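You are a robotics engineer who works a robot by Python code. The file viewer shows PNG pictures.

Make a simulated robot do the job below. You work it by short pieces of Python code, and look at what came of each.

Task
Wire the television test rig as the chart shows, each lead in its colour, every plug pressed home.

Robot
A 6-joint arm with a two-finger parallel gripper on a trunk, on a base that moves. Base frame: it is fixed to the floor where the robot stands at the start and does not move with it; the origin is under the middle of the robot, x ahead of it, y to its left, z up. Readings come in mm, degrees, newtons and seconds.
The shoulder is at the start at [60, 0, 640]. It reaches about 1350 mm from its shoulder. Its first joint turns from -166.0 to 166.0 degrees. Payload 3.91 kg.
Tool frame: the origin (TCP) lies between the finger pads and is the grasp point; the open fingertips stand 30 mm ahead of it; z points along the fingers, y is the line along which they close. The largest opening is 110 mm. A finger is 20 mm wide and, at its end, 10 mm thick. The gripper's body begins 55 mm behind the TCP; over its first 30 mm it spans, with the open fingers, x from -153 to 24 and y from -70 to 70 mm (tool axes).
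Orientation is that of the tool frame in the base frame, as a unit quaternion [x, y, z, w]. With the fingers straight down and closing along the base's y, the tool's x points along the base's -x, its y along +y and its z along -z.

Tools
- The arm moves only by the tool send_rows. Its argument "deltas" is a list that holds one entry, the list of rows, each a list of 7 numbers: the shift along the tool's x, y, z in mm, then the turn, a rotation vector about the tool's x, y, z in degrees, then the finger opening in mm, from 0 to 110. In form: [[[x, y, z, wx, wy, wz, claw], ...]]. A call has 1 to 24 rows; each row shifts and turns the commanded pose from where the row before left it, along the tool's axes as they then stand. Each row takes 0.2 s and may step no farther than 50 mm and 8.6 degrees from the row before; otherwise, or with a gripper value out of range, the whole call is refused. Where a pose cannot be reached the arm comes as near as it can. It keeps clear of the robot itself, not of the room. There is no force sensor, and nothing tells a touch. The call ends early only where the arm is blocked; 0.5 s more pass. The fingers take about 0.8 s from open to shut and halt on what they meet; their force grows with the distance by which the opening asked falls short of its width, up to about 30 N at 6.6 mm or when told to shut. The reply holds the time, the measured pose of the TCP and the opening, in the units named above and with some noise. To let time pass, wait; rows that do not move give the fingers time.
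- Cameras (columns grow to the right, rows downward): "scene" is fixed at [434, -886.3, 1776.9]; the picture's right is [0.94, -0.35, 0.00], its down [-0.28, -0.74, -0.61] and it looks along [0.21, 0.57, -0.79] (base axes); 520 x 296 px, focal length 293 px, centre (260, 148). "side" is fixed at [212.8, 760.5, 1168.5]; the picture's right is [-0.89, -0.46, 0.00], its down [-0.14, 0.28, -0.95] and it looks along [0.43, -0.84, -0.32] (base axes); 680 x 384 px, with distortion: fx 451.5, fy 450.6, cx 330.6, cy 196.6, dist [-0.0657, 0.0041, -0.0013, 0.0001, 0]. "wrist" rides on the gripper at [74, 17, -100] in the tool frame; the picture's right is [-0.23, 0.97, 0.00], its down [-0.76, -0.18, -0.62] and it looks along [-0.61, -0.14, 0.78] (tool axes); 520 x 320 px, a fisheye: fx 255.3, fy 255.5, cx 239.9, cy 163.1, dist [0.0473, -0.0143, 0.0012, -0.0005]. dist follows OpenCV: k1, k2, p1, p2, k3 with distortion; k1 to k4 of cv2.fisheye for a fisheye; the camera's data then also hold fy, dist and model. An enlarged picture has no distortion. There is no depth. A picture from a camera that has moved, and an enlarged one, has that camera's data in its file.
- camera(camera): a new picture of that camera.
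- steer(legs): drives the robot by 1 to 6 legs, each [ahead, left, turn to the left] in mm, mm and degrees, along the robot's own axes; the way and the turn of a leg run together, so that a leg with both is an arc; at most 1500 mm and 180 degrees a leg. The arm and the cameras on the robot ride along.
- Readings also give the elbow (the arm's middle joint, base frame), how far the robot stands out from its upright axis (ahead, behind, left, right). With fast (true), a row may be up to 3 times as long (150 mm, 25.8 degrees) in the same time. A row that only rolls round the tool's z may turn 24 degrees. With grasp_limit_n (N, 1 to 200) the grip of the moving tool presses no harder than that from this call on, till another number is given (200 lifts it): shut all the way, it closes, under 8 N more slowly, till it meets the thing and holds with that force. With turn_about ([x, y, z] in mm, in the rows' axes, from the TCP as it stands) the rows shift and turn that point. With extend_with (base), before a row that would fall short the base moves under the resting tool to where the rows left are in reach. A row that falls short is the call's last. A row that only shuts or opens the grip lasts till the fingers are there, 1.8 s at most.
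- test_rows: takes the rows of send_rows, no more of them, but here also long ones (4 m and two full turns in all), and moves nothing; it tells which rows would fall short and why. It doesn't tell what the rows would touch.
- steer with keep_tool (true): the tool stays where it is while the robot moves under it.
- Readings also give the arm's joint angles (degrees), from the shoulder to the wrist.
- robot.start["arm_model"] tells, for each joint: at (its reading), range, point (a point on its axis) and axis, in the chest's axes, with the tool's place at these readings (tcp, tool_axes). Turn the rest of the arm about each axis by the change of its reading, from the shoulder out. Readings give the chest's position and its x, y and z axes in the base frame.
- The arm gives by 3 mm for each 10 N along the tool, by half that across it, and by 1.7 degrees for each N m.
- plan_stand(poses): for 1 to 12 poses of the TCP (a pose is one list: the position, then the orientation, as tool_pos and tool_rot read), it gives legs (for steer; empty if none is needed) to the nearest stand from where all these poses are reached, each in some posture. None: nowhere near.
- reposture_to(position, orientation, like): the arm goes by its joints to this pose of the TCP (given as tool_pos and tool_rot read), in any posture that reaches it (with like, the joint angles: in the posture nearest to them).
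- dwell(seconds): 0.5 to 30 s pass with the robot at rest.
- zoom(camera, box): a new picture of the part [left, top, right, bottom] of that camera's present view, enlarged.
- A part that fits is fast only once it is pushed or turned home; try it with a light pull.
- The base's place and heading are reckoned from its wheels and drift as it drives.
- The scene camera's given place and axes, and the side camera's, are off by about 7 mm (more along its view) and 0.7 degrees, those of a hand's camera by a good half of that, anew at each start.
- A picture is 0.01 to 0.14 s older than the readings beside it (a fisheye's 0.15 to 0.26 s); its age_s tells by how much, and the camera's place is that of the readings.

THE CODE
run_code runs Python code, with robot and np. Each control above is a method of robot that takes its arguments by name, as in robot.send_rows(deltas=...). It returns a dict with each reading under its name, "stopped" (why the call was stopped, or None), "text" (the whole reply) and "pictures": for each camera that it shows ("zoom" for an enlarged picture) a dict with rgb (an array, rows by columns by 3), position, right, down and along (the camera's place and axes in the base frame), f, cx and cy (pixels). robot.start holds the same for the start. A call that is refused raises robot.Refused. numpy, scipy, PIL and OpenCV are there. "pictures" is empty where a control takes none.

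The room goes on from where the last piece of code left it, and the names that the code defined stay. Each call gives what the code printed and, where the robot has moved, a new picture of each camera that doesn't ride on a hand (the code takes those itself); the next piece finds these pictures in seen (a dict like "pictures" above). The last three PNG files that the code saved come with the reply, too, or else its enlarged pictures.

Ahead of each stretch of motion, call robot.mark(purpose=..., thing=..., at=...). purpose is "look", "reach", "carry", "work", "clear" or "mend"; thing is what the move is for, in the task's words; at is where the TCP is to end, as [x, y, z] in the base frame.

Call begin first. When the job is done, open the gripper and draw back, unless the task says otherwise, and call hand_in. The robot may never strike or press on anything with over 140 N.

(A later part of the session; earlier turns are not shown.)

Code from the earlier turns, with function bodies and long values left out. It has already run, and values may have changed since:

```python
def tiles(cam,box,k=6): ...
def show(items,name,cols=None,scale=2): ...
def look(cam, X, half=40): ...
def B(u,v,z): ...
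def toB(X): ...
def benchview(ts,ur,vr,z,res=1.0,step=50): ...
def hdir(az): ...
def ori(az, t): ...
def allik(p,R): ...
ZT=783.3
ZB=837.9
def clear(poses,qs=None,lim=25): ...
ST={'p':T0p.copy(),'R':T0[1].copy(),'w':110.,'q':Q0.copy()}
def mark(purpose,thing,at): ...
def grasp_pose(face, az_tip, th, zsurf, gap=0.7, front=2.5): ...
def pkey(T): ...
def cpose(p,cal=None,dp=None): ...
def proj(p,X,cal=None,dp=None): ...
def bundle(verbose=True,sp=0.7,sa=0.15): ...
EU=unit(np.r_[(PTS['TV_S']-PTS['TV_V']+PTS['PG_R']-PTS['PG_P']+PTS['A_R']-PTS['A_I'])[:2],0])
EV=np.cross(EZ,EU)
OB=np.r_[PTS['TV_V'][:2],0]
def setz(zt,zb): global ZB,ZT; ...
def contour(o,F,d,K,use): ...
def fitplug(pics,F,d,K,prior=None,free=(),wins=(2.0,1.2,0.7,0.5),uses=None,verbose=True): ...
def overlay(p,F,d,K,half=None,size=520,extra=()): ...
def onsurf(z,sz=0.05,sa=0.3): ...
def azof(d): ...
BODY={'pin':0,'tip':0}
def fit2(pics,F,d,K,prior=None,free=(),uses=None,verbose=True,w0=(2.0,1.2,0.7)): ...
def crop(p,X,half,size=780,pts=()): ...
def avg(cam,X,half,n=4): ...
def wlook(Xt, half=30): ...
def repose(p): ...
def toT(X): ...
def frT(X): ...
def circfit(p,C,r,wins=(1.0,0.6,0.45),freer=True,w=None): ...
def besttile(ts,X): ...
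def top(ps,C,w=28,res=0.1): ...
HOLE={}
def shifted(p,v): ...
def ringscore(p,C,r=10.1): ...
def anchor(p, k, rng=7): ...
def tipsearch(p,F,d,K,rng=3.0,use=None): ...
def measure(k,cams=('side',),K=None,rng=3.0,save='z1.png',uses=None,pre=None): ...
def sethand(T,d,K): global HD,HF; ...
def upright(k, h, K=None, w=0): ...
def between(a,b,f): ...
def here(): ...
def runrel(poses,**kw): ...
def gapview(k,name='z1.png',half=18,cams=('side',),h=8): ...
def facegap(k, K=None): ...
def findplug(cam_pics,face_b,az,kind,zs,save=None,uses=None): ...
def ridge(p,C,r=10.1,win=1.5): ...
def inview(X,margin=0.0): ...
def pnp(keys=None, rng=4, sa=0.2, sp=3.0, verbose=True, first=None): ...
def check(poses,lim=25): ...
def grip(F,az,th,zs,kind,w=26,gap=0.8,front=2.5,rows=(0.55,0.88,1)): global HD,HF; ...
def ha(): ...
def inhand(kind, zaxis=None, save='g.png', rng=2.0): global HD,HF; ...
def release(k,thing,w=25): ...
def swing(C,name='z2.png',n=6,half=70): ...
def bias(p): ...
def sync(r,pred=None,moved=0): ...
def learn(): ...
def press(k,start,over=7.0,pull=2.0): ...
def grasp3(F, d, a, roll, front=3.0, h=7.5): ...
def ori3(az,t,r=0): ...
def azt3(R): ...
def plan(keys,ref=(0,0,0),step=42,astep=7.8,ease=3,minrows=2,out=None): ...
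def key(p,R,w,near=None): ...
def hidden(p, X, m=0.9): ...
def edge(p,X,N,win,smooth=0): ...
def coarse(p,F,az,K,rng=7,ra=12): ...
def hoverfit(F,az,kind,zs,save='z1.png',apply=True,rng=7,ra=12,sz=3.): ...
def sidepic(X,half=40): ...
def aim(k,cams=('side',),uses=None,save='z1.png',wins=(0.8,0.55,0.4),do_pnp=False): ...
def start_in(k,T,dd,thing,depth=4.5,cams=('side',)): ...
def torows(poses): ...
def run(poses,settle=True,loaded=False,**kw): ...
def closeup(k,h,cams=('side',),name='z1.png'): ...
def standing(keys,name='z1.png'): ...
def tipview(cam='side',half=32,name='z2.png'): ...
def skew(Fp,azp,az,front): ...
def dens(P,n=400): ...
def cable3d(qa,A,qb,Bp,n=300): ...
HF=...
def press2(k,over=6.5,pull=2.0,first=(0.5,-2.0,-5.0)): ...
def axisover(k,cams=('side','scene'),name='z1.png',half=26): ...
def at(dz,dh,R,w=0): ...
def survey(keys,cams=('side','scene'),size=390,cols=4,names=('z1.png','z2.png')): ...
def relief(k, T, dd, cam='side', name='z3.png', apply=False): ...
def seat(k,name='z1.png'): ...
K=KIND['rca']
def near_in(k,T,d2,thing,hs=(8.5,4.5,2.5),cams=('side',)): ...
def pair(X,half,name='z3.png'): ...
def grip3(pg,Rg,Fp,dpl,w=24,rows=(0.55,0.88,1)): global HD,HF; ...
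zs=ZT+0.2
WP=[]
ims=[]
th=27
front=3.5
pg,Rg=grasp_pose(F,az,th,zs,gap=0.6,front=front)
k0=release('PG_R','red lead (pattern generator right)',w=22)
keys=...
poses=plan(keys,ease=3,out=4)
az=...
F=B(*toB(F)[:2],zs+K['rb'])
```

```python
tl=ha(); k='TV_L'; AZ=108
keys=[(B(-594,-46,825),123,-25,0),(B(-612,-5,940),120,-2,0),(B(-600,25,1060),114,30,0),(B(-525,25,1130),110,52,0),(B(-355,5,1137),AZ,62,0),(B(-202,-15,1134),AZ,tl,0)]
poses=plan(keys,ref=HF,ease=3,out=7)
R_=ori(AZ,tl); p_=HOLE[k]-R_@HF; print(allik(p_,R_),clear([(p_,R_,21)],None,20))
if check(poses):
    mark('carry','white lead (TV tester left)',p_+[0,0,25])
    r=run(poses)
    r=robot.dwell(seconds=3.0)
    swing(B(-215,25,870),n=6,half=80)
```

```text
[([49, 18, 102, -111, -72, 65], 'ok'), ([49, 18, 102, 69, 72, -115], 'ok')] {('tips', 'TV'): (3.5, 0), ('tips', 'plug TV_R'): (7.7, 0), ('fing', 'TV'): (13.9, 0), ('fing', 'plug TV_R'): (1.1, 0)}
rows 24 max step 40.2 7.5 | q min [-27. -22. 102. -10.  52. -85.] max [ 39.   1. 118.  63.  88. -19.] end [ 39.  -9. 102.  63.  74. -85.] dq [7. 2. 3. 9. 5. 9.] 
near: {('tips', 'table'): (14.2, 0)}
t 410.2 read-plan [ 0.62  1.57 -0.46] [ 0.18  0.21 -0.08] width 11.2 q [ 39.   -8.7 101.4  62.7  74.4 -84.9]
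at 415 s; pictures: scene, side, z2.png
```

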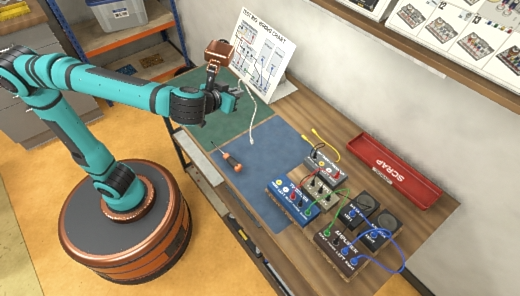

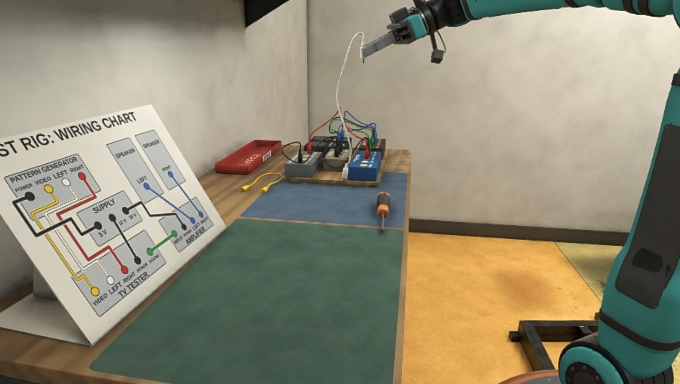

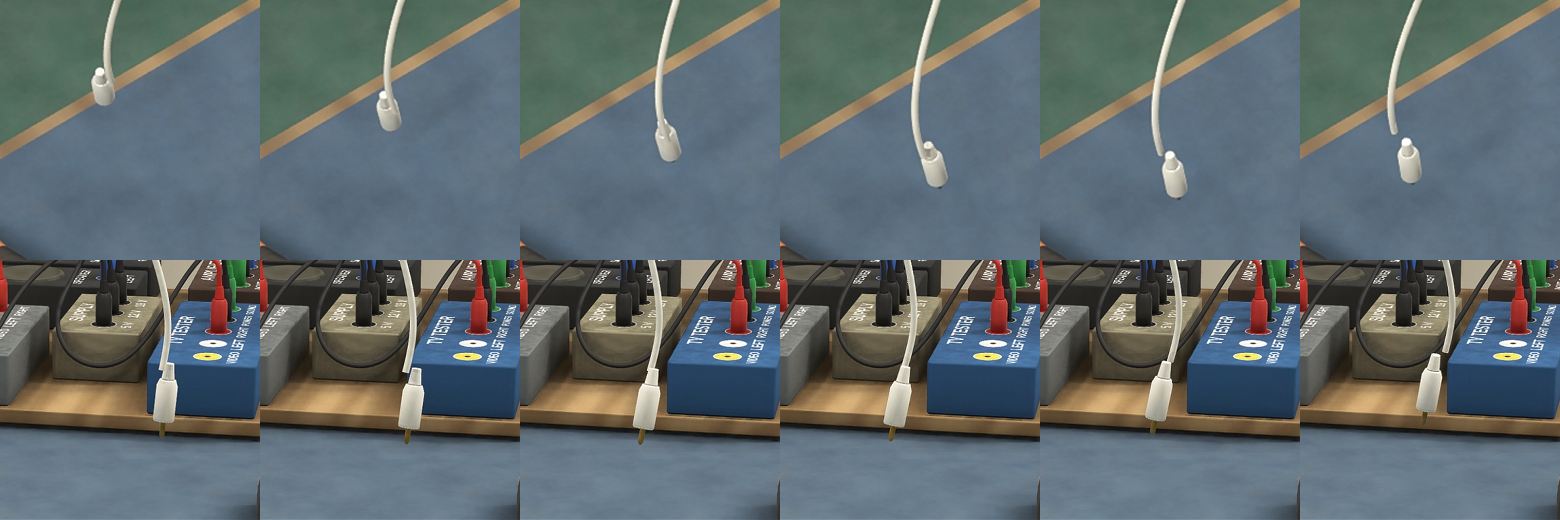

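```python
hf=HOLE[k]+[0,0,K['lp']+16]
keys=[(B(-192,-15,1075),AZ,tl,0),(B(-100,-10,985),AZ,tl,0),(B(2,-3,903),AZ,tl,0),(hf,AZ,tl,0)]
poses=plan(keys,ref=HF,step=36,ease=3,out=5)
if check(poses):
    r=run(poses)
    pnp(first='TV_V',rng=6)
    T,dd=aim(k,wins=(1.5,0.8,0.55,0.4)); d2=relief(k,T,dd)
    ts=tiles('scene',[225,125,370,245]); show([benchview(ts,(-280,200),(-100,260),ZT+6,res=0.5)],'z2.png',scale=1)
```

```text
rows 14 max step 34.2 0.1 | q min [  39.   -9.  101.   63.   72. -113.] max [ 49.  17. 108.  68.  74. -86.] end [  49.   17.  101.   68.   73. -113.] dq [1. 3. 3. 1. 1. 4.] 
near: {('tips', 'plug TV_R'): (18.1, 13), ('fing', 'plug TV_R'): (12.8, 13)}
t 422.8 read-plan [ 0.2  -1.01 -0.97] [ 0.04 -0.19 -0.  ] width 11.2 q [  48.9   16.5  101.3   68.4   72.6 -113.2]
  pnp {'TV_V': 72} res 0.06 shift [ 0.08  0.86 -1.19] turn [-0.02 -0.16 -0.  ] sd [0.43 0.36 0.14 0.1  0.1  0.2 ]
fit: n 82 median 1.09 sd [0.08 0.06 0.05 0.42 0.51] {}
  predicted tip-hole [ 0.34  0.14 14.08] | fitted [ 0.25  0.65 13.84] tilt [ 0.25 -0.61]
  relief off by 1.50 along [ 0.1  -0.99  0.01] -> 2.3 deg
at 423 s; pictures: scene, side, z1.png, z3.png, z2.png
```

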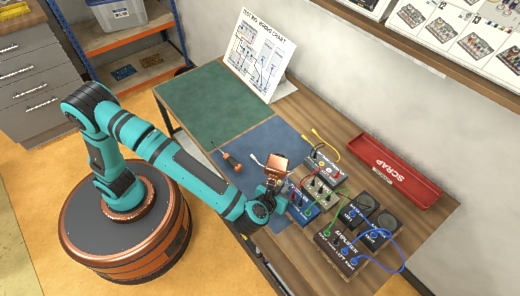

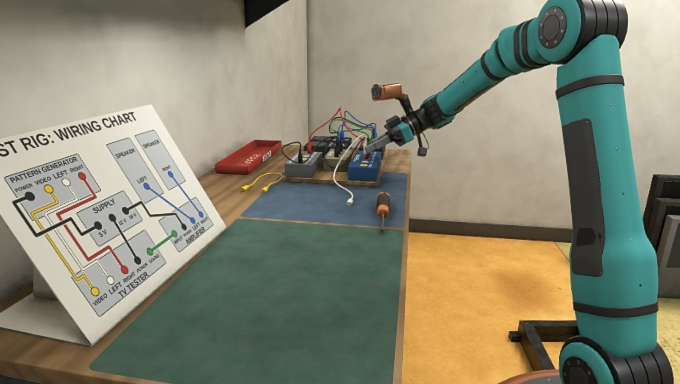

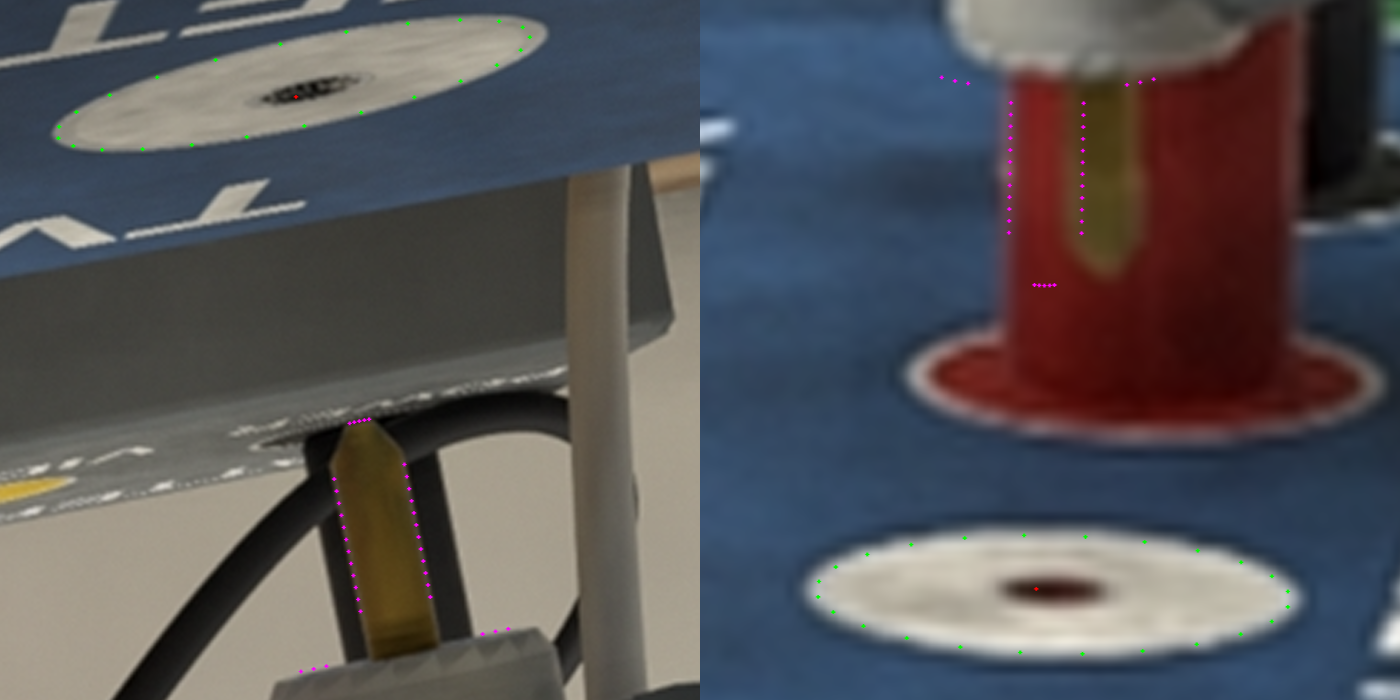

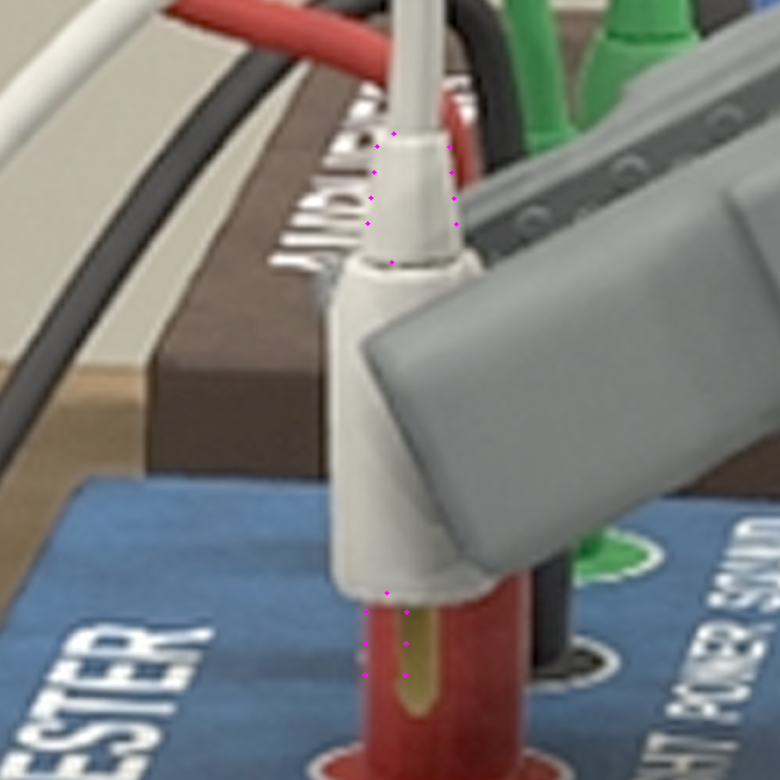

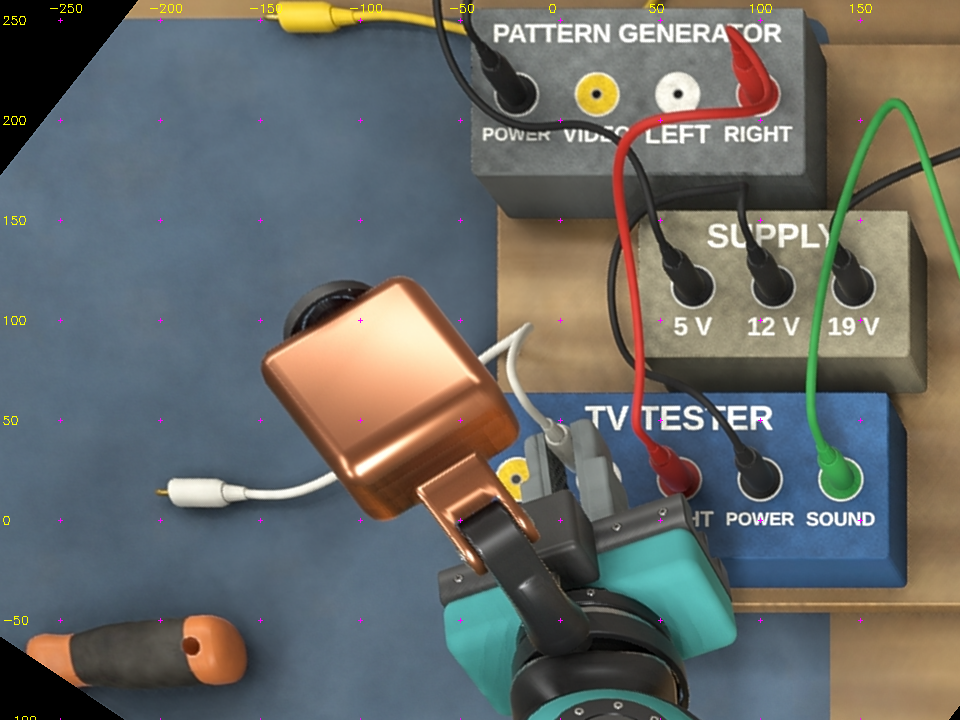

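```python
ST['p']=ST['p']-2.0*hdir(101)+[0,0,0.3]
T,dd=aim(k,wins=(0.7,0.5,0.4)); d2=relief(k,T,dd); print(np.degrees(toB(OB+d2)))
```

```text
fit: n 82 median 0.94 sd [0.07 0.05 0.04 0.4  0.48] {}
  predicted tip-hole [ 0.72 -1.82 14.38] | fitted [ 0.71 -1.63 14.18] tilt [ 0.38 -0.57]
  relief off by -0.95 along [ 0.1  -0.99  0.01] -> -1.5 deg
[  0.53  -2.04 -57.26]
at 423 s; pictures: z1.png, z3.png
```

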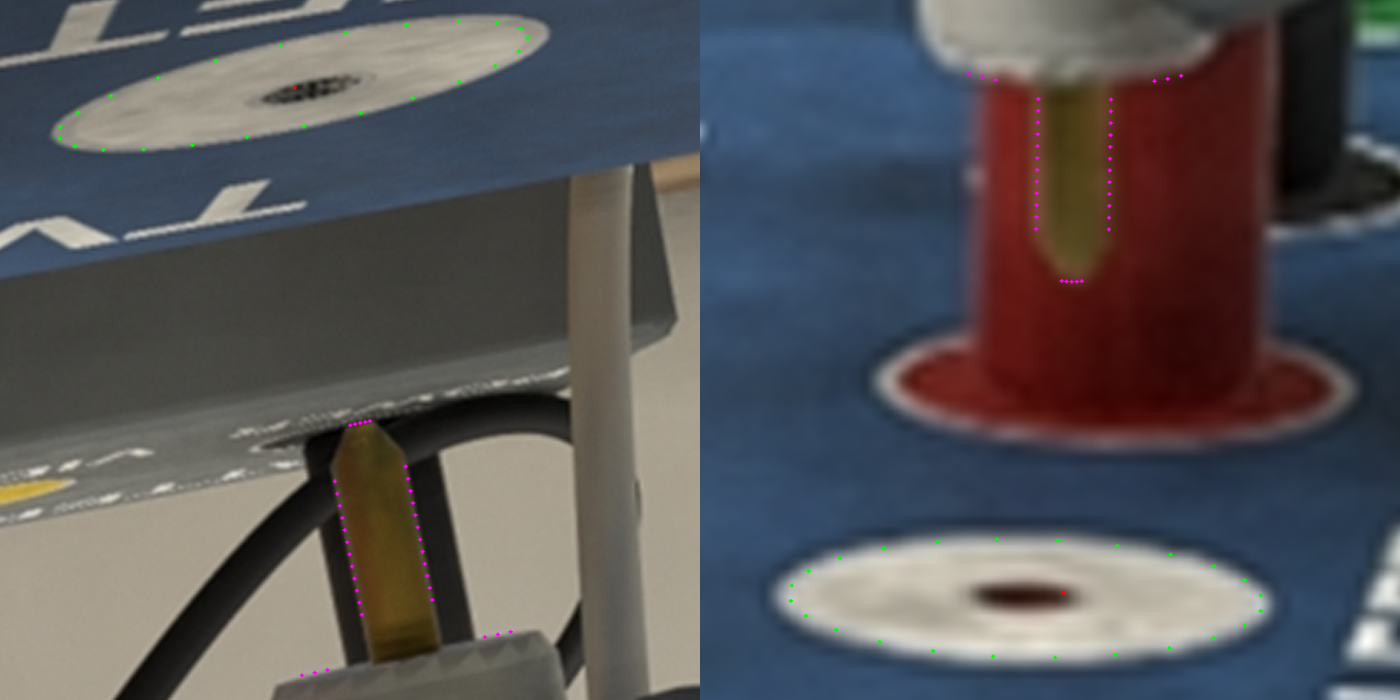

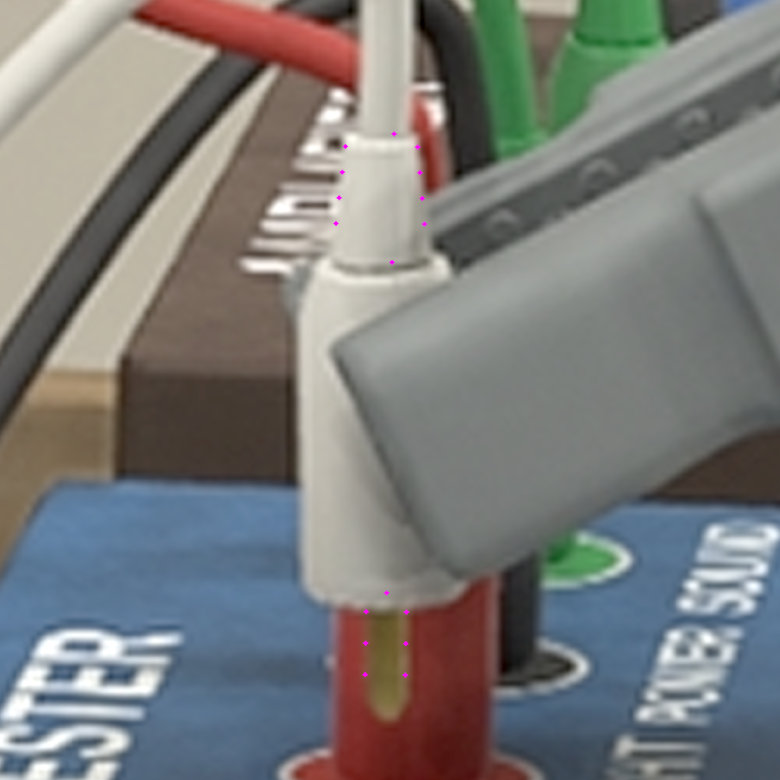

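```python
near_in(k,T,d2,'white lead (TV tester left)',hs=(8.5,4.5,2.2))
```

```text
plug angle 65.16015072100514
rows 3 max step 6.7 2.1 | q min [  49.   17.  102.   71.   73. -116.] max [  49.   17.  102.   71.   73. -115.] end [  49.   17.  102.   71.   73. -116.] dq [0. 1. 1. 2. 1. 2.] 
near: {}
t 424.2 read-plan [-0.44  1.44  0.66] [-0.1   0.13  0.03] width 11.2 q [  48.9   17.2  102.4   70.6   72.8 -115.4]
at 424 s; pictures: scene, side, z1.png
```

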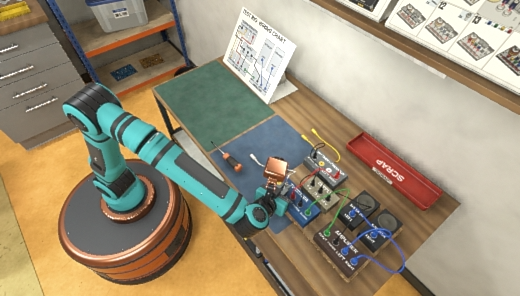

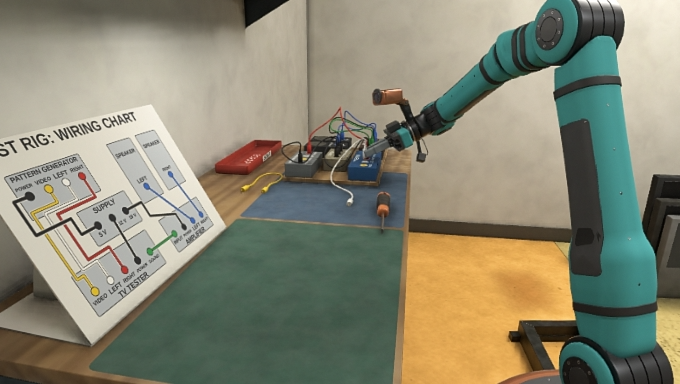

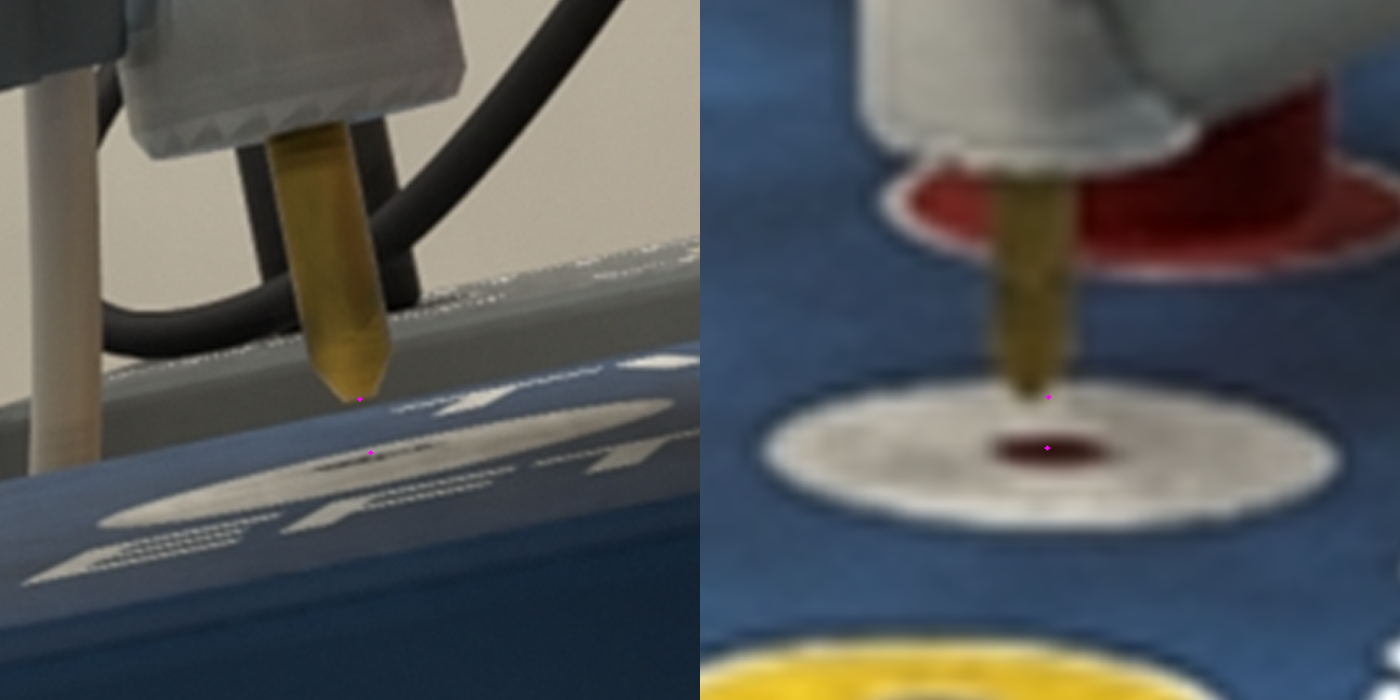

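```python
ST['p']=ST['p']-0.15*EU+0.55*EV
r=runrel([upright(k,h) for h in (1.5,0.2,-2.0,-4.0)])
gapview(k,half=13,h=5)
```

```text
t 425.8 read-plan [-1.16  0.69  1.95] [ 0.   -0.01 -0.02] width 11.2 q [  49.1   17.4  102.7   70.9   72.8 -116.1]
at 426 s; pictures: scene, side, z1.png
```

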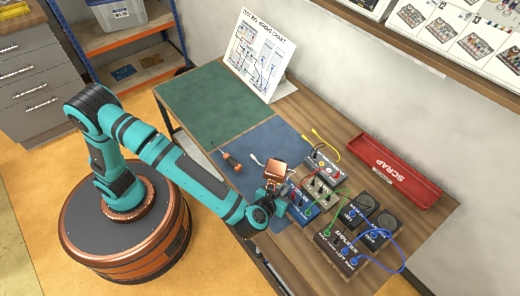

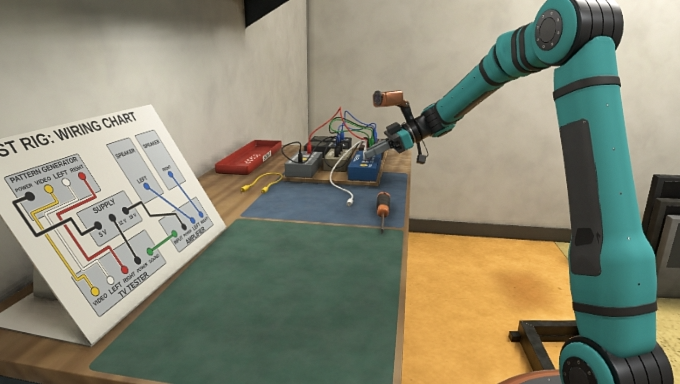

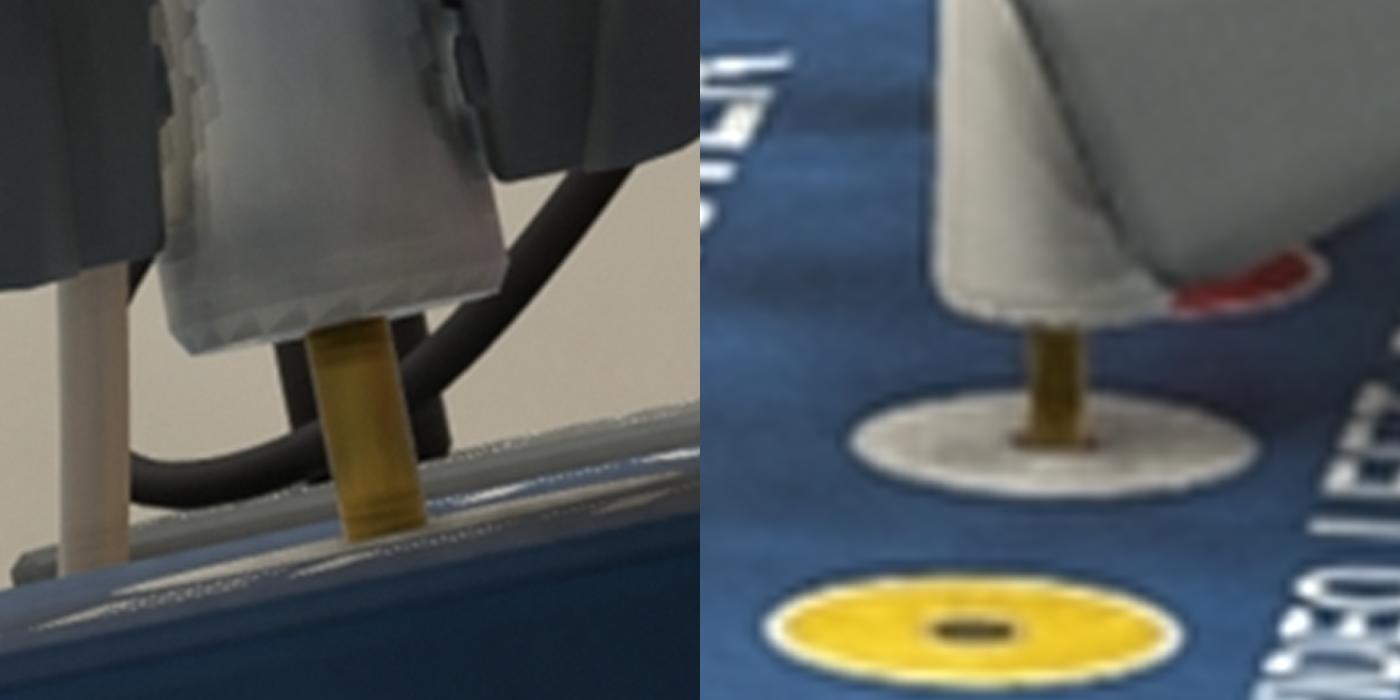

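```python
r=press(k,-4.0,over=7.0)
seat(k)
qa,qb=pair(B(-182,14,ZT+10),35,'z2.png')
pair(B(-40,90,850),170,'z3.png')
```

```text
t 426.6 read-plan [-0.34  0.39  6.48] [ 0.32 -0.59 -0.03] width 11.2 q [  49.1   18.   103.1   71.7   72.9 -117.3]
t 427.9 read-plan [-0.46  1.28 -1.67] [-0.01  0.45  0.06] width 11.2 q [  49.    17.7  102.9   70.7   72.6 -116.3]
at 428 s; pictures: scene, side, z1.png, z2.png, z3.png
```

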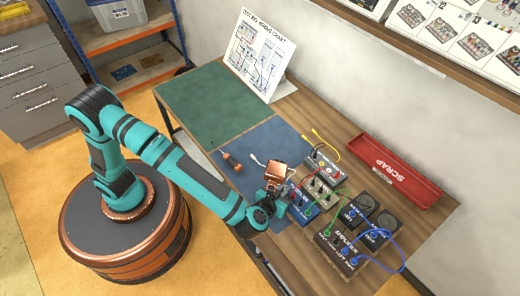

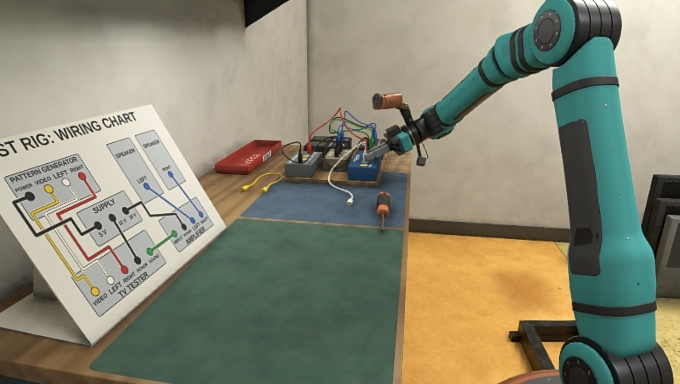

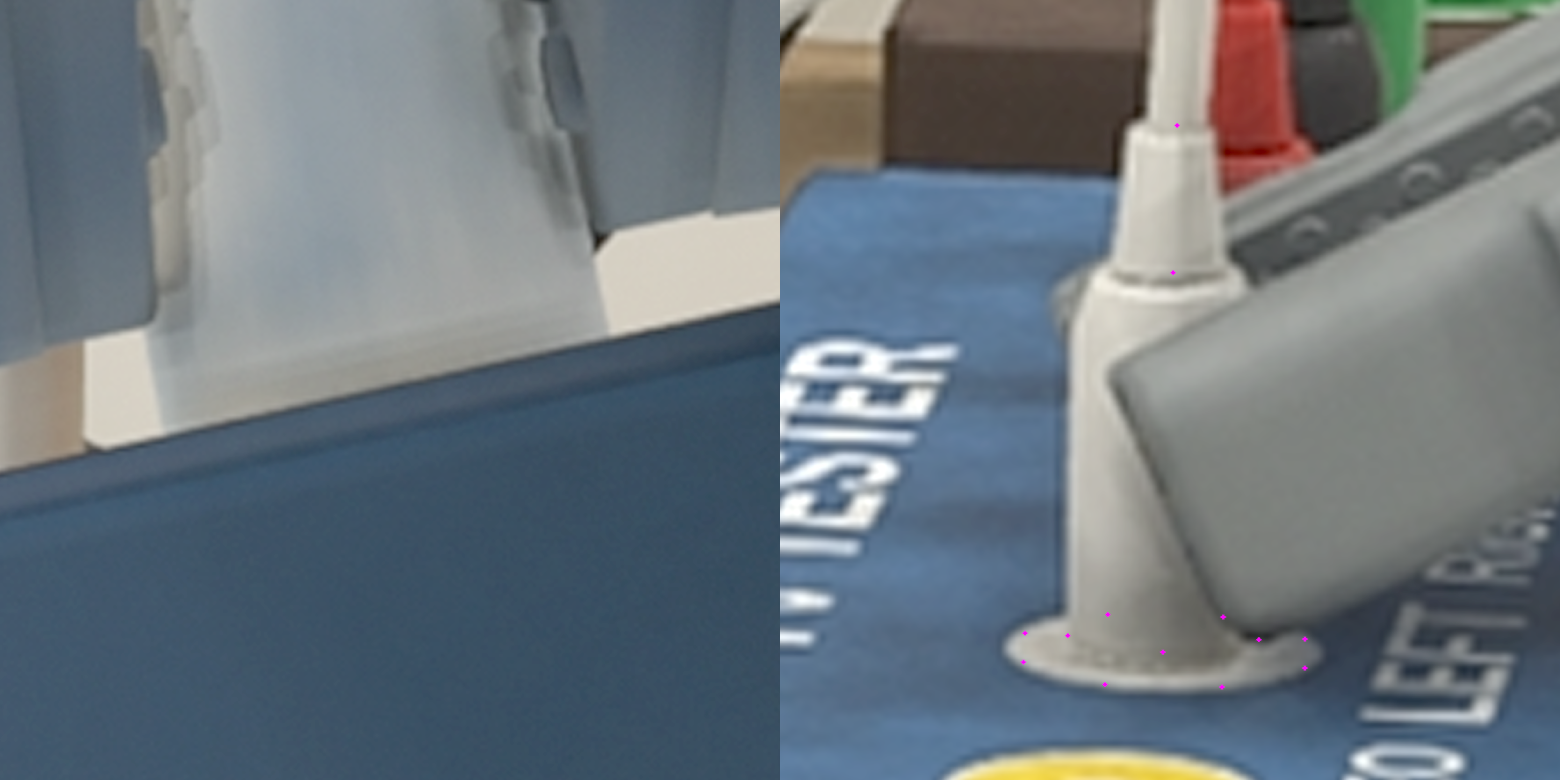

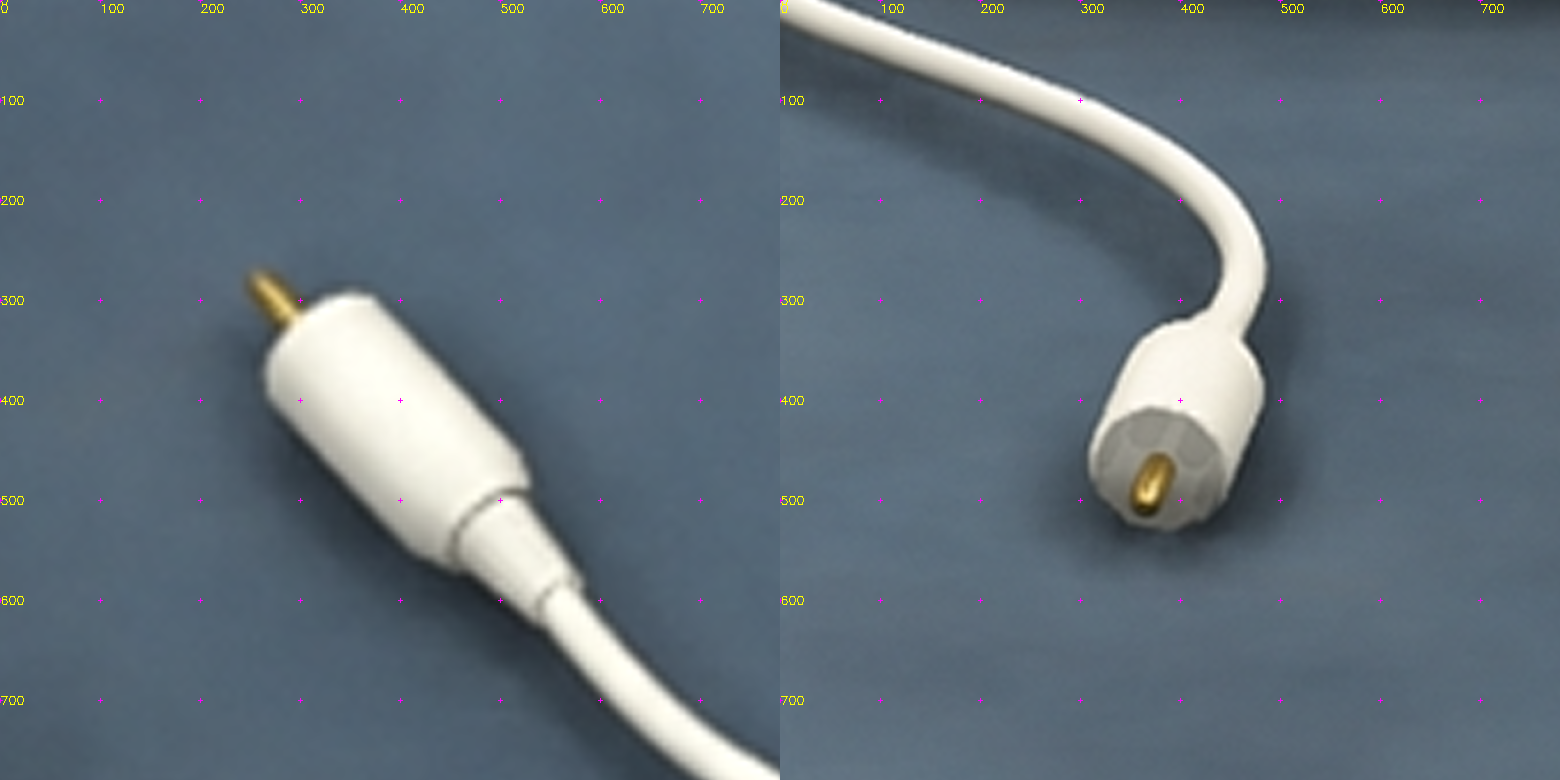

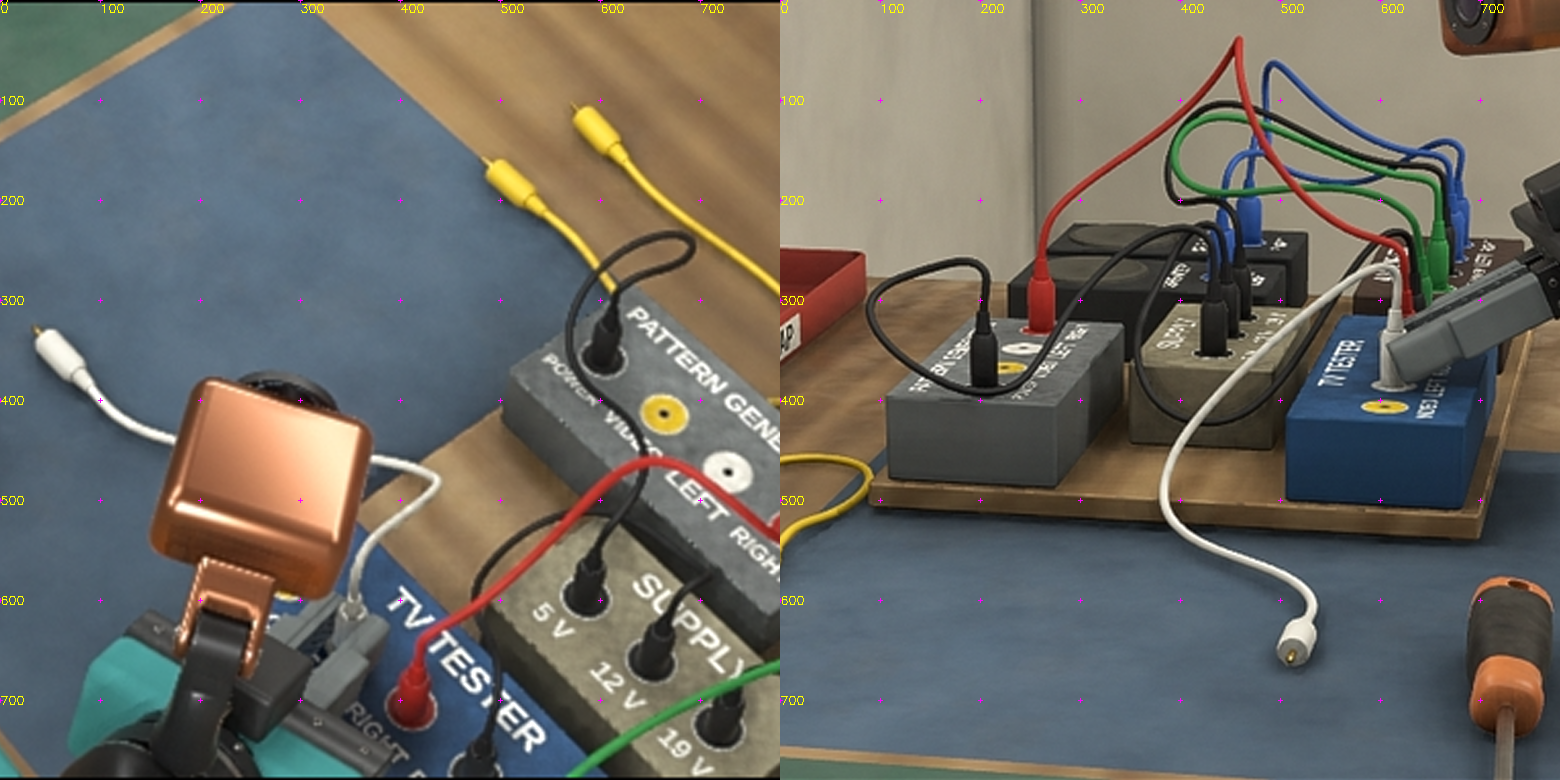

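```python
X=B(-184,14,ZT+7); pics=[look('scene',X,40),sidepic(X,40)]
Fp,d_=findplug(pics,(-194,14.5),179,'rca',zs,save='z1.png'); azp=azof(d_)%360
front=3.5
def slot(Fp,azp,seq,front=3.5):
    out=[]
    for b,th_,dz,w,sh in seq:
        Fh=skew(Fp,azp,180+b,front)+sh*EV; p,R=grasp_pose(Fh,180+b,th_,zs,gap=0.7+dz,front=front); out.append((p,R,w))
    return out,Fh
SEQ=[(8,11.5,10,21,0),(9,11.5,2,21,0),(16,11.5,0.7,17,0.5),(23,12,0.6,17,2),(30,14,0.6,17,4),(32,20.5,0.5,17,4),(32,25,0.2,17,4),(32,27,0,17,4)]
ps,Fh=slot(Fp,azp,SEQ)
for p,R,w in ps: print(np.round((B(-22,41,ZB)-p)@R,1),np.round((B(-22,144,ZB)-p)@R,1),clear([(p,R,w)],None,16))
```

```text
fit: n 83 median 0.7 sd [0.13 0.24 0.18 1.04 0.92] {}
plug at [-192.4    13.42  787.82] az 179.8 pitch -0.8
[-147.8    5.5  -43. ] [-161.9  107.5  -45.9] {('tips', 'table'): (10.9, 0)}
[-146.3    2.7  -50.9] [-162.1  104.5  -54.1] {('tips', 'table'): (2.9, 0), ('orange', 'TV'): (10.7, 0)}
[-145.1  -17.2  -52. ] [-172.9   81.8  -57.6] {('tips', 'table'): (1.6, 0), ('orange', 'TV'): (10.0, 0)}
[-140.6  -37.7  -52.5] [-180.    57.1  -60.8] {('tips', 'table'): (1.5, 0), ('orange', 'TV'): (12.2, 0)}
[-131.2  -58.   -55.4] [-181.2   31.2  -67.8] {('tips', 'table'): (1.5, 0), ('orange', 'TV'): (11.9, 0)}
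[-119.4  -63.1  -68.1] [-170.5   24.2  -87.2] {('tips', 'table'): (1.4, 0), ('orange', 'TV'): (15.6, 0)}
[-111.8  -63.1  -76.9] [-161.3   24.2 -100. ] {('tips', 'table'): (1.1, 0), ('orange', 'TV'): (15.2, 0), ('orange', 'board'): (12.4, 0)}
[-108.2  -63.1  -80.7] [-156.8   24.2 -105.5] {('tips', 'table'): (0.9, 0), ('orange', 'TV'): (15.1, 0), ('orange', 'board'): (6.1, 0)}
at 428 s; pictures: z1.png
```

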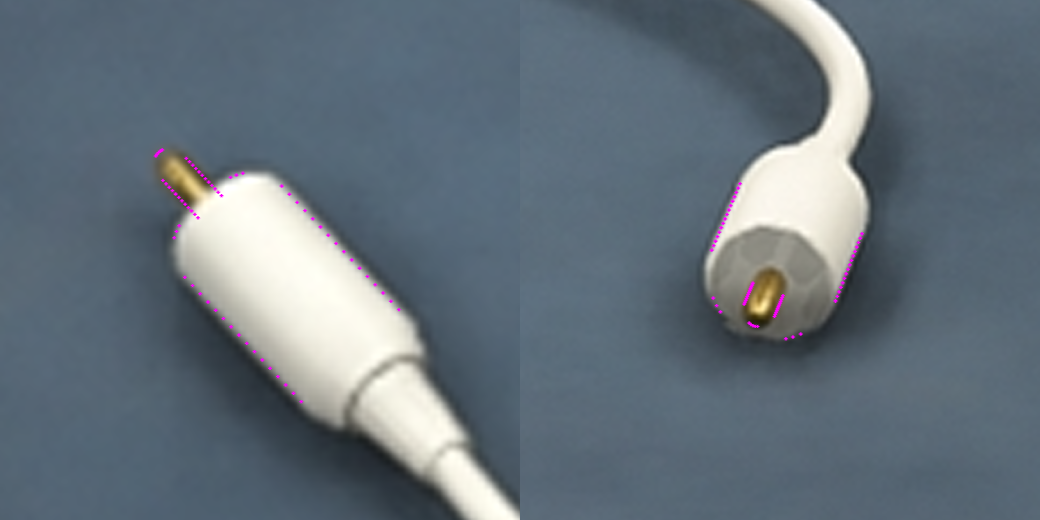

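```python
SEQ=[(8,11.5,10,21,0),(9,11.5,2,21,0),(16,11.5,0.7,17,0.5),(23,12,0.6,17,2),(30,14,0.6,17,4),(32,20,0.5,17,4),(32,23.5,0.2,17,4),(32,25,0,17,4)]
ps,Fh=slot(Fp,azp,[(8,11.5,24,32,0)]); ph=ps[0][0]
k0=release('TV_L','white lead (TV tester left)',w=21)
keys=[k0,(B(5,-75,938),94,52,26),(B(-110,-35,945),52,20,32),(ph+[0,0,52],14,-7,32),(ph,8,-11.5,32)]
poses=plan(keys,ease=3,out=4)
if check(poses):
    mark('reach','white lead, loose plug (for pattern generator left)',slot(Fp,azp,SEQ)[0][-1][0])
    r=run(poses)
    Fp,azp=hoverfit(Fp,azp,'rca',zs,apply=False,sz=0.4); azp%=360
    tipview()
```

```text
t 428.9 read-plan [-0.39  0.42  2.46] [-0.08  0.03  0.06] width 20.8 q [  49.1   17.7  102.9   70.9   72.7 -116.6]
rows 20 max step 37.7 7.8 | q min [  21.   -3.  101.   -2.   47. -116.] max [ 51.  17. 110.  70.  77.  40.] end [ 22.  10. 104.   8.  75.  40.] dq [ 3.  5.  2. 10.  6. 15.] 
near: {('tips', 'TV'): (11.4, 0), ('tips', 'plug TV_R'): (6.1, 0), ('tips', 'plug TV_L'): (2.5, 0), ('fing', 'TV'): (21.0, 0), ('fing', 'plug TV_R'): (13.2, 0), ('fing', 'plug TV_L'): (22.8, 0), ('tips', 'table'): (24.9, 19)}
t 434.1 read-plan [-0.81  0.08  2.51] [-0.2   0.06 -0.05] width 31.0 q [ 22.3   9.5 103.9   8.   75.1  40.2]
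fit: n 45 median 0.15 sd [0.03 0.07 0.31 0.46 0.98] {}
plug at [-194.03   12.71  788.67] az 180.0 pitch -0.3 hand is higher than thought by -0.64
at 434 s; pictures: scene, side, z1.png, z2.png
```

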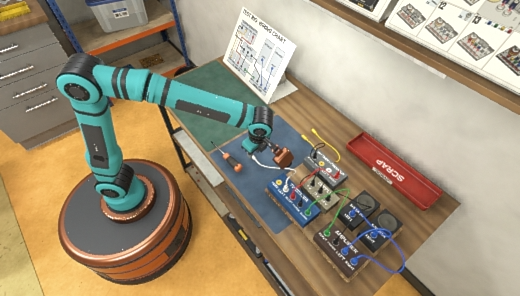

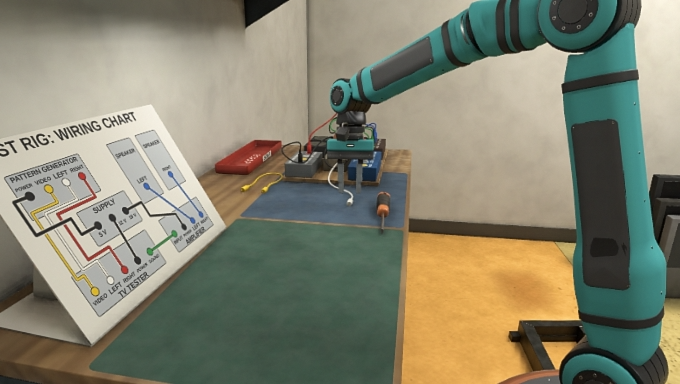

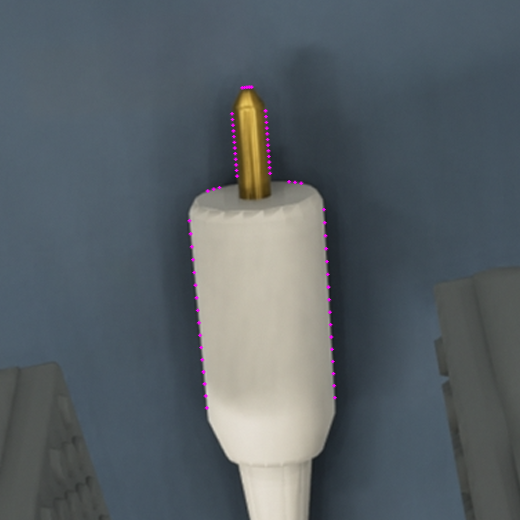

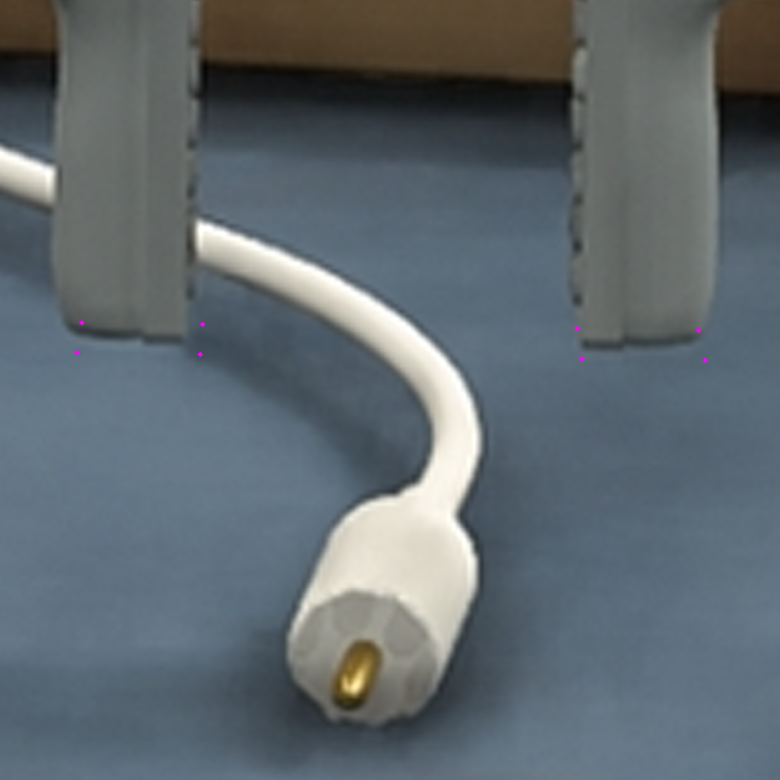

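```python
ST['p']=ST['p']+[0,0,0.3]; Fp=B(-193.8,12.7,zs+K['rb']); azp=180.0
poses,Fh=slot(Fp,azp,SEQ)
if check(poses,12):
    r=runrel(poses)
    Fq,aq=hoverfit(Fh,212-4,'rca',zs,apply=False,sz=0.3,rng=6,ra=10)
    print('face in plan',toB(Fh),'along',(Fq-Fh)@hdir(212),'across',(Fq-Fh)@hdir(302))
    X=B(-60,80,820); show([crop(look(c,X,130),X,130,780)[1] for c in ('scene','side')],'z2.png',scale=1); tipview(name='z3.png')
```

```text
rows 8 max step 16.7 7.3 | q min [21. 10. 99.  5. 73. 17.] max [ 22.  16. 106.   8.  88.  40.] end [22. 16. 99.  8. 88. 17.] dq [0. 2. 2. 1. 6. 6.] 
near: {('tips', 'table'): (0.9, 7), ('orange', 'TV'): (10.6, 2)}
t 436.6 read-plan [ 0.45  0.72 -0.07] [ 0.13  0.06 -0.01] width 16.9 q [22.2 16.4 99.1  8.1 88.2 17. ]
fit: n 34 median 1.0 sd [0.08 0.09 0.36 0.58 1.05] {}
plug at [-195.71   12.52  788.42] az -163.6 pitch 0.8 hand is higher than thought by -0.17
face in plan [-191.75    9.55  788.08] along 1.7825644089220354 across -4.618347644588112
at 437 s; pictures: scene, side, z1.png, z2.png, z3.png
```

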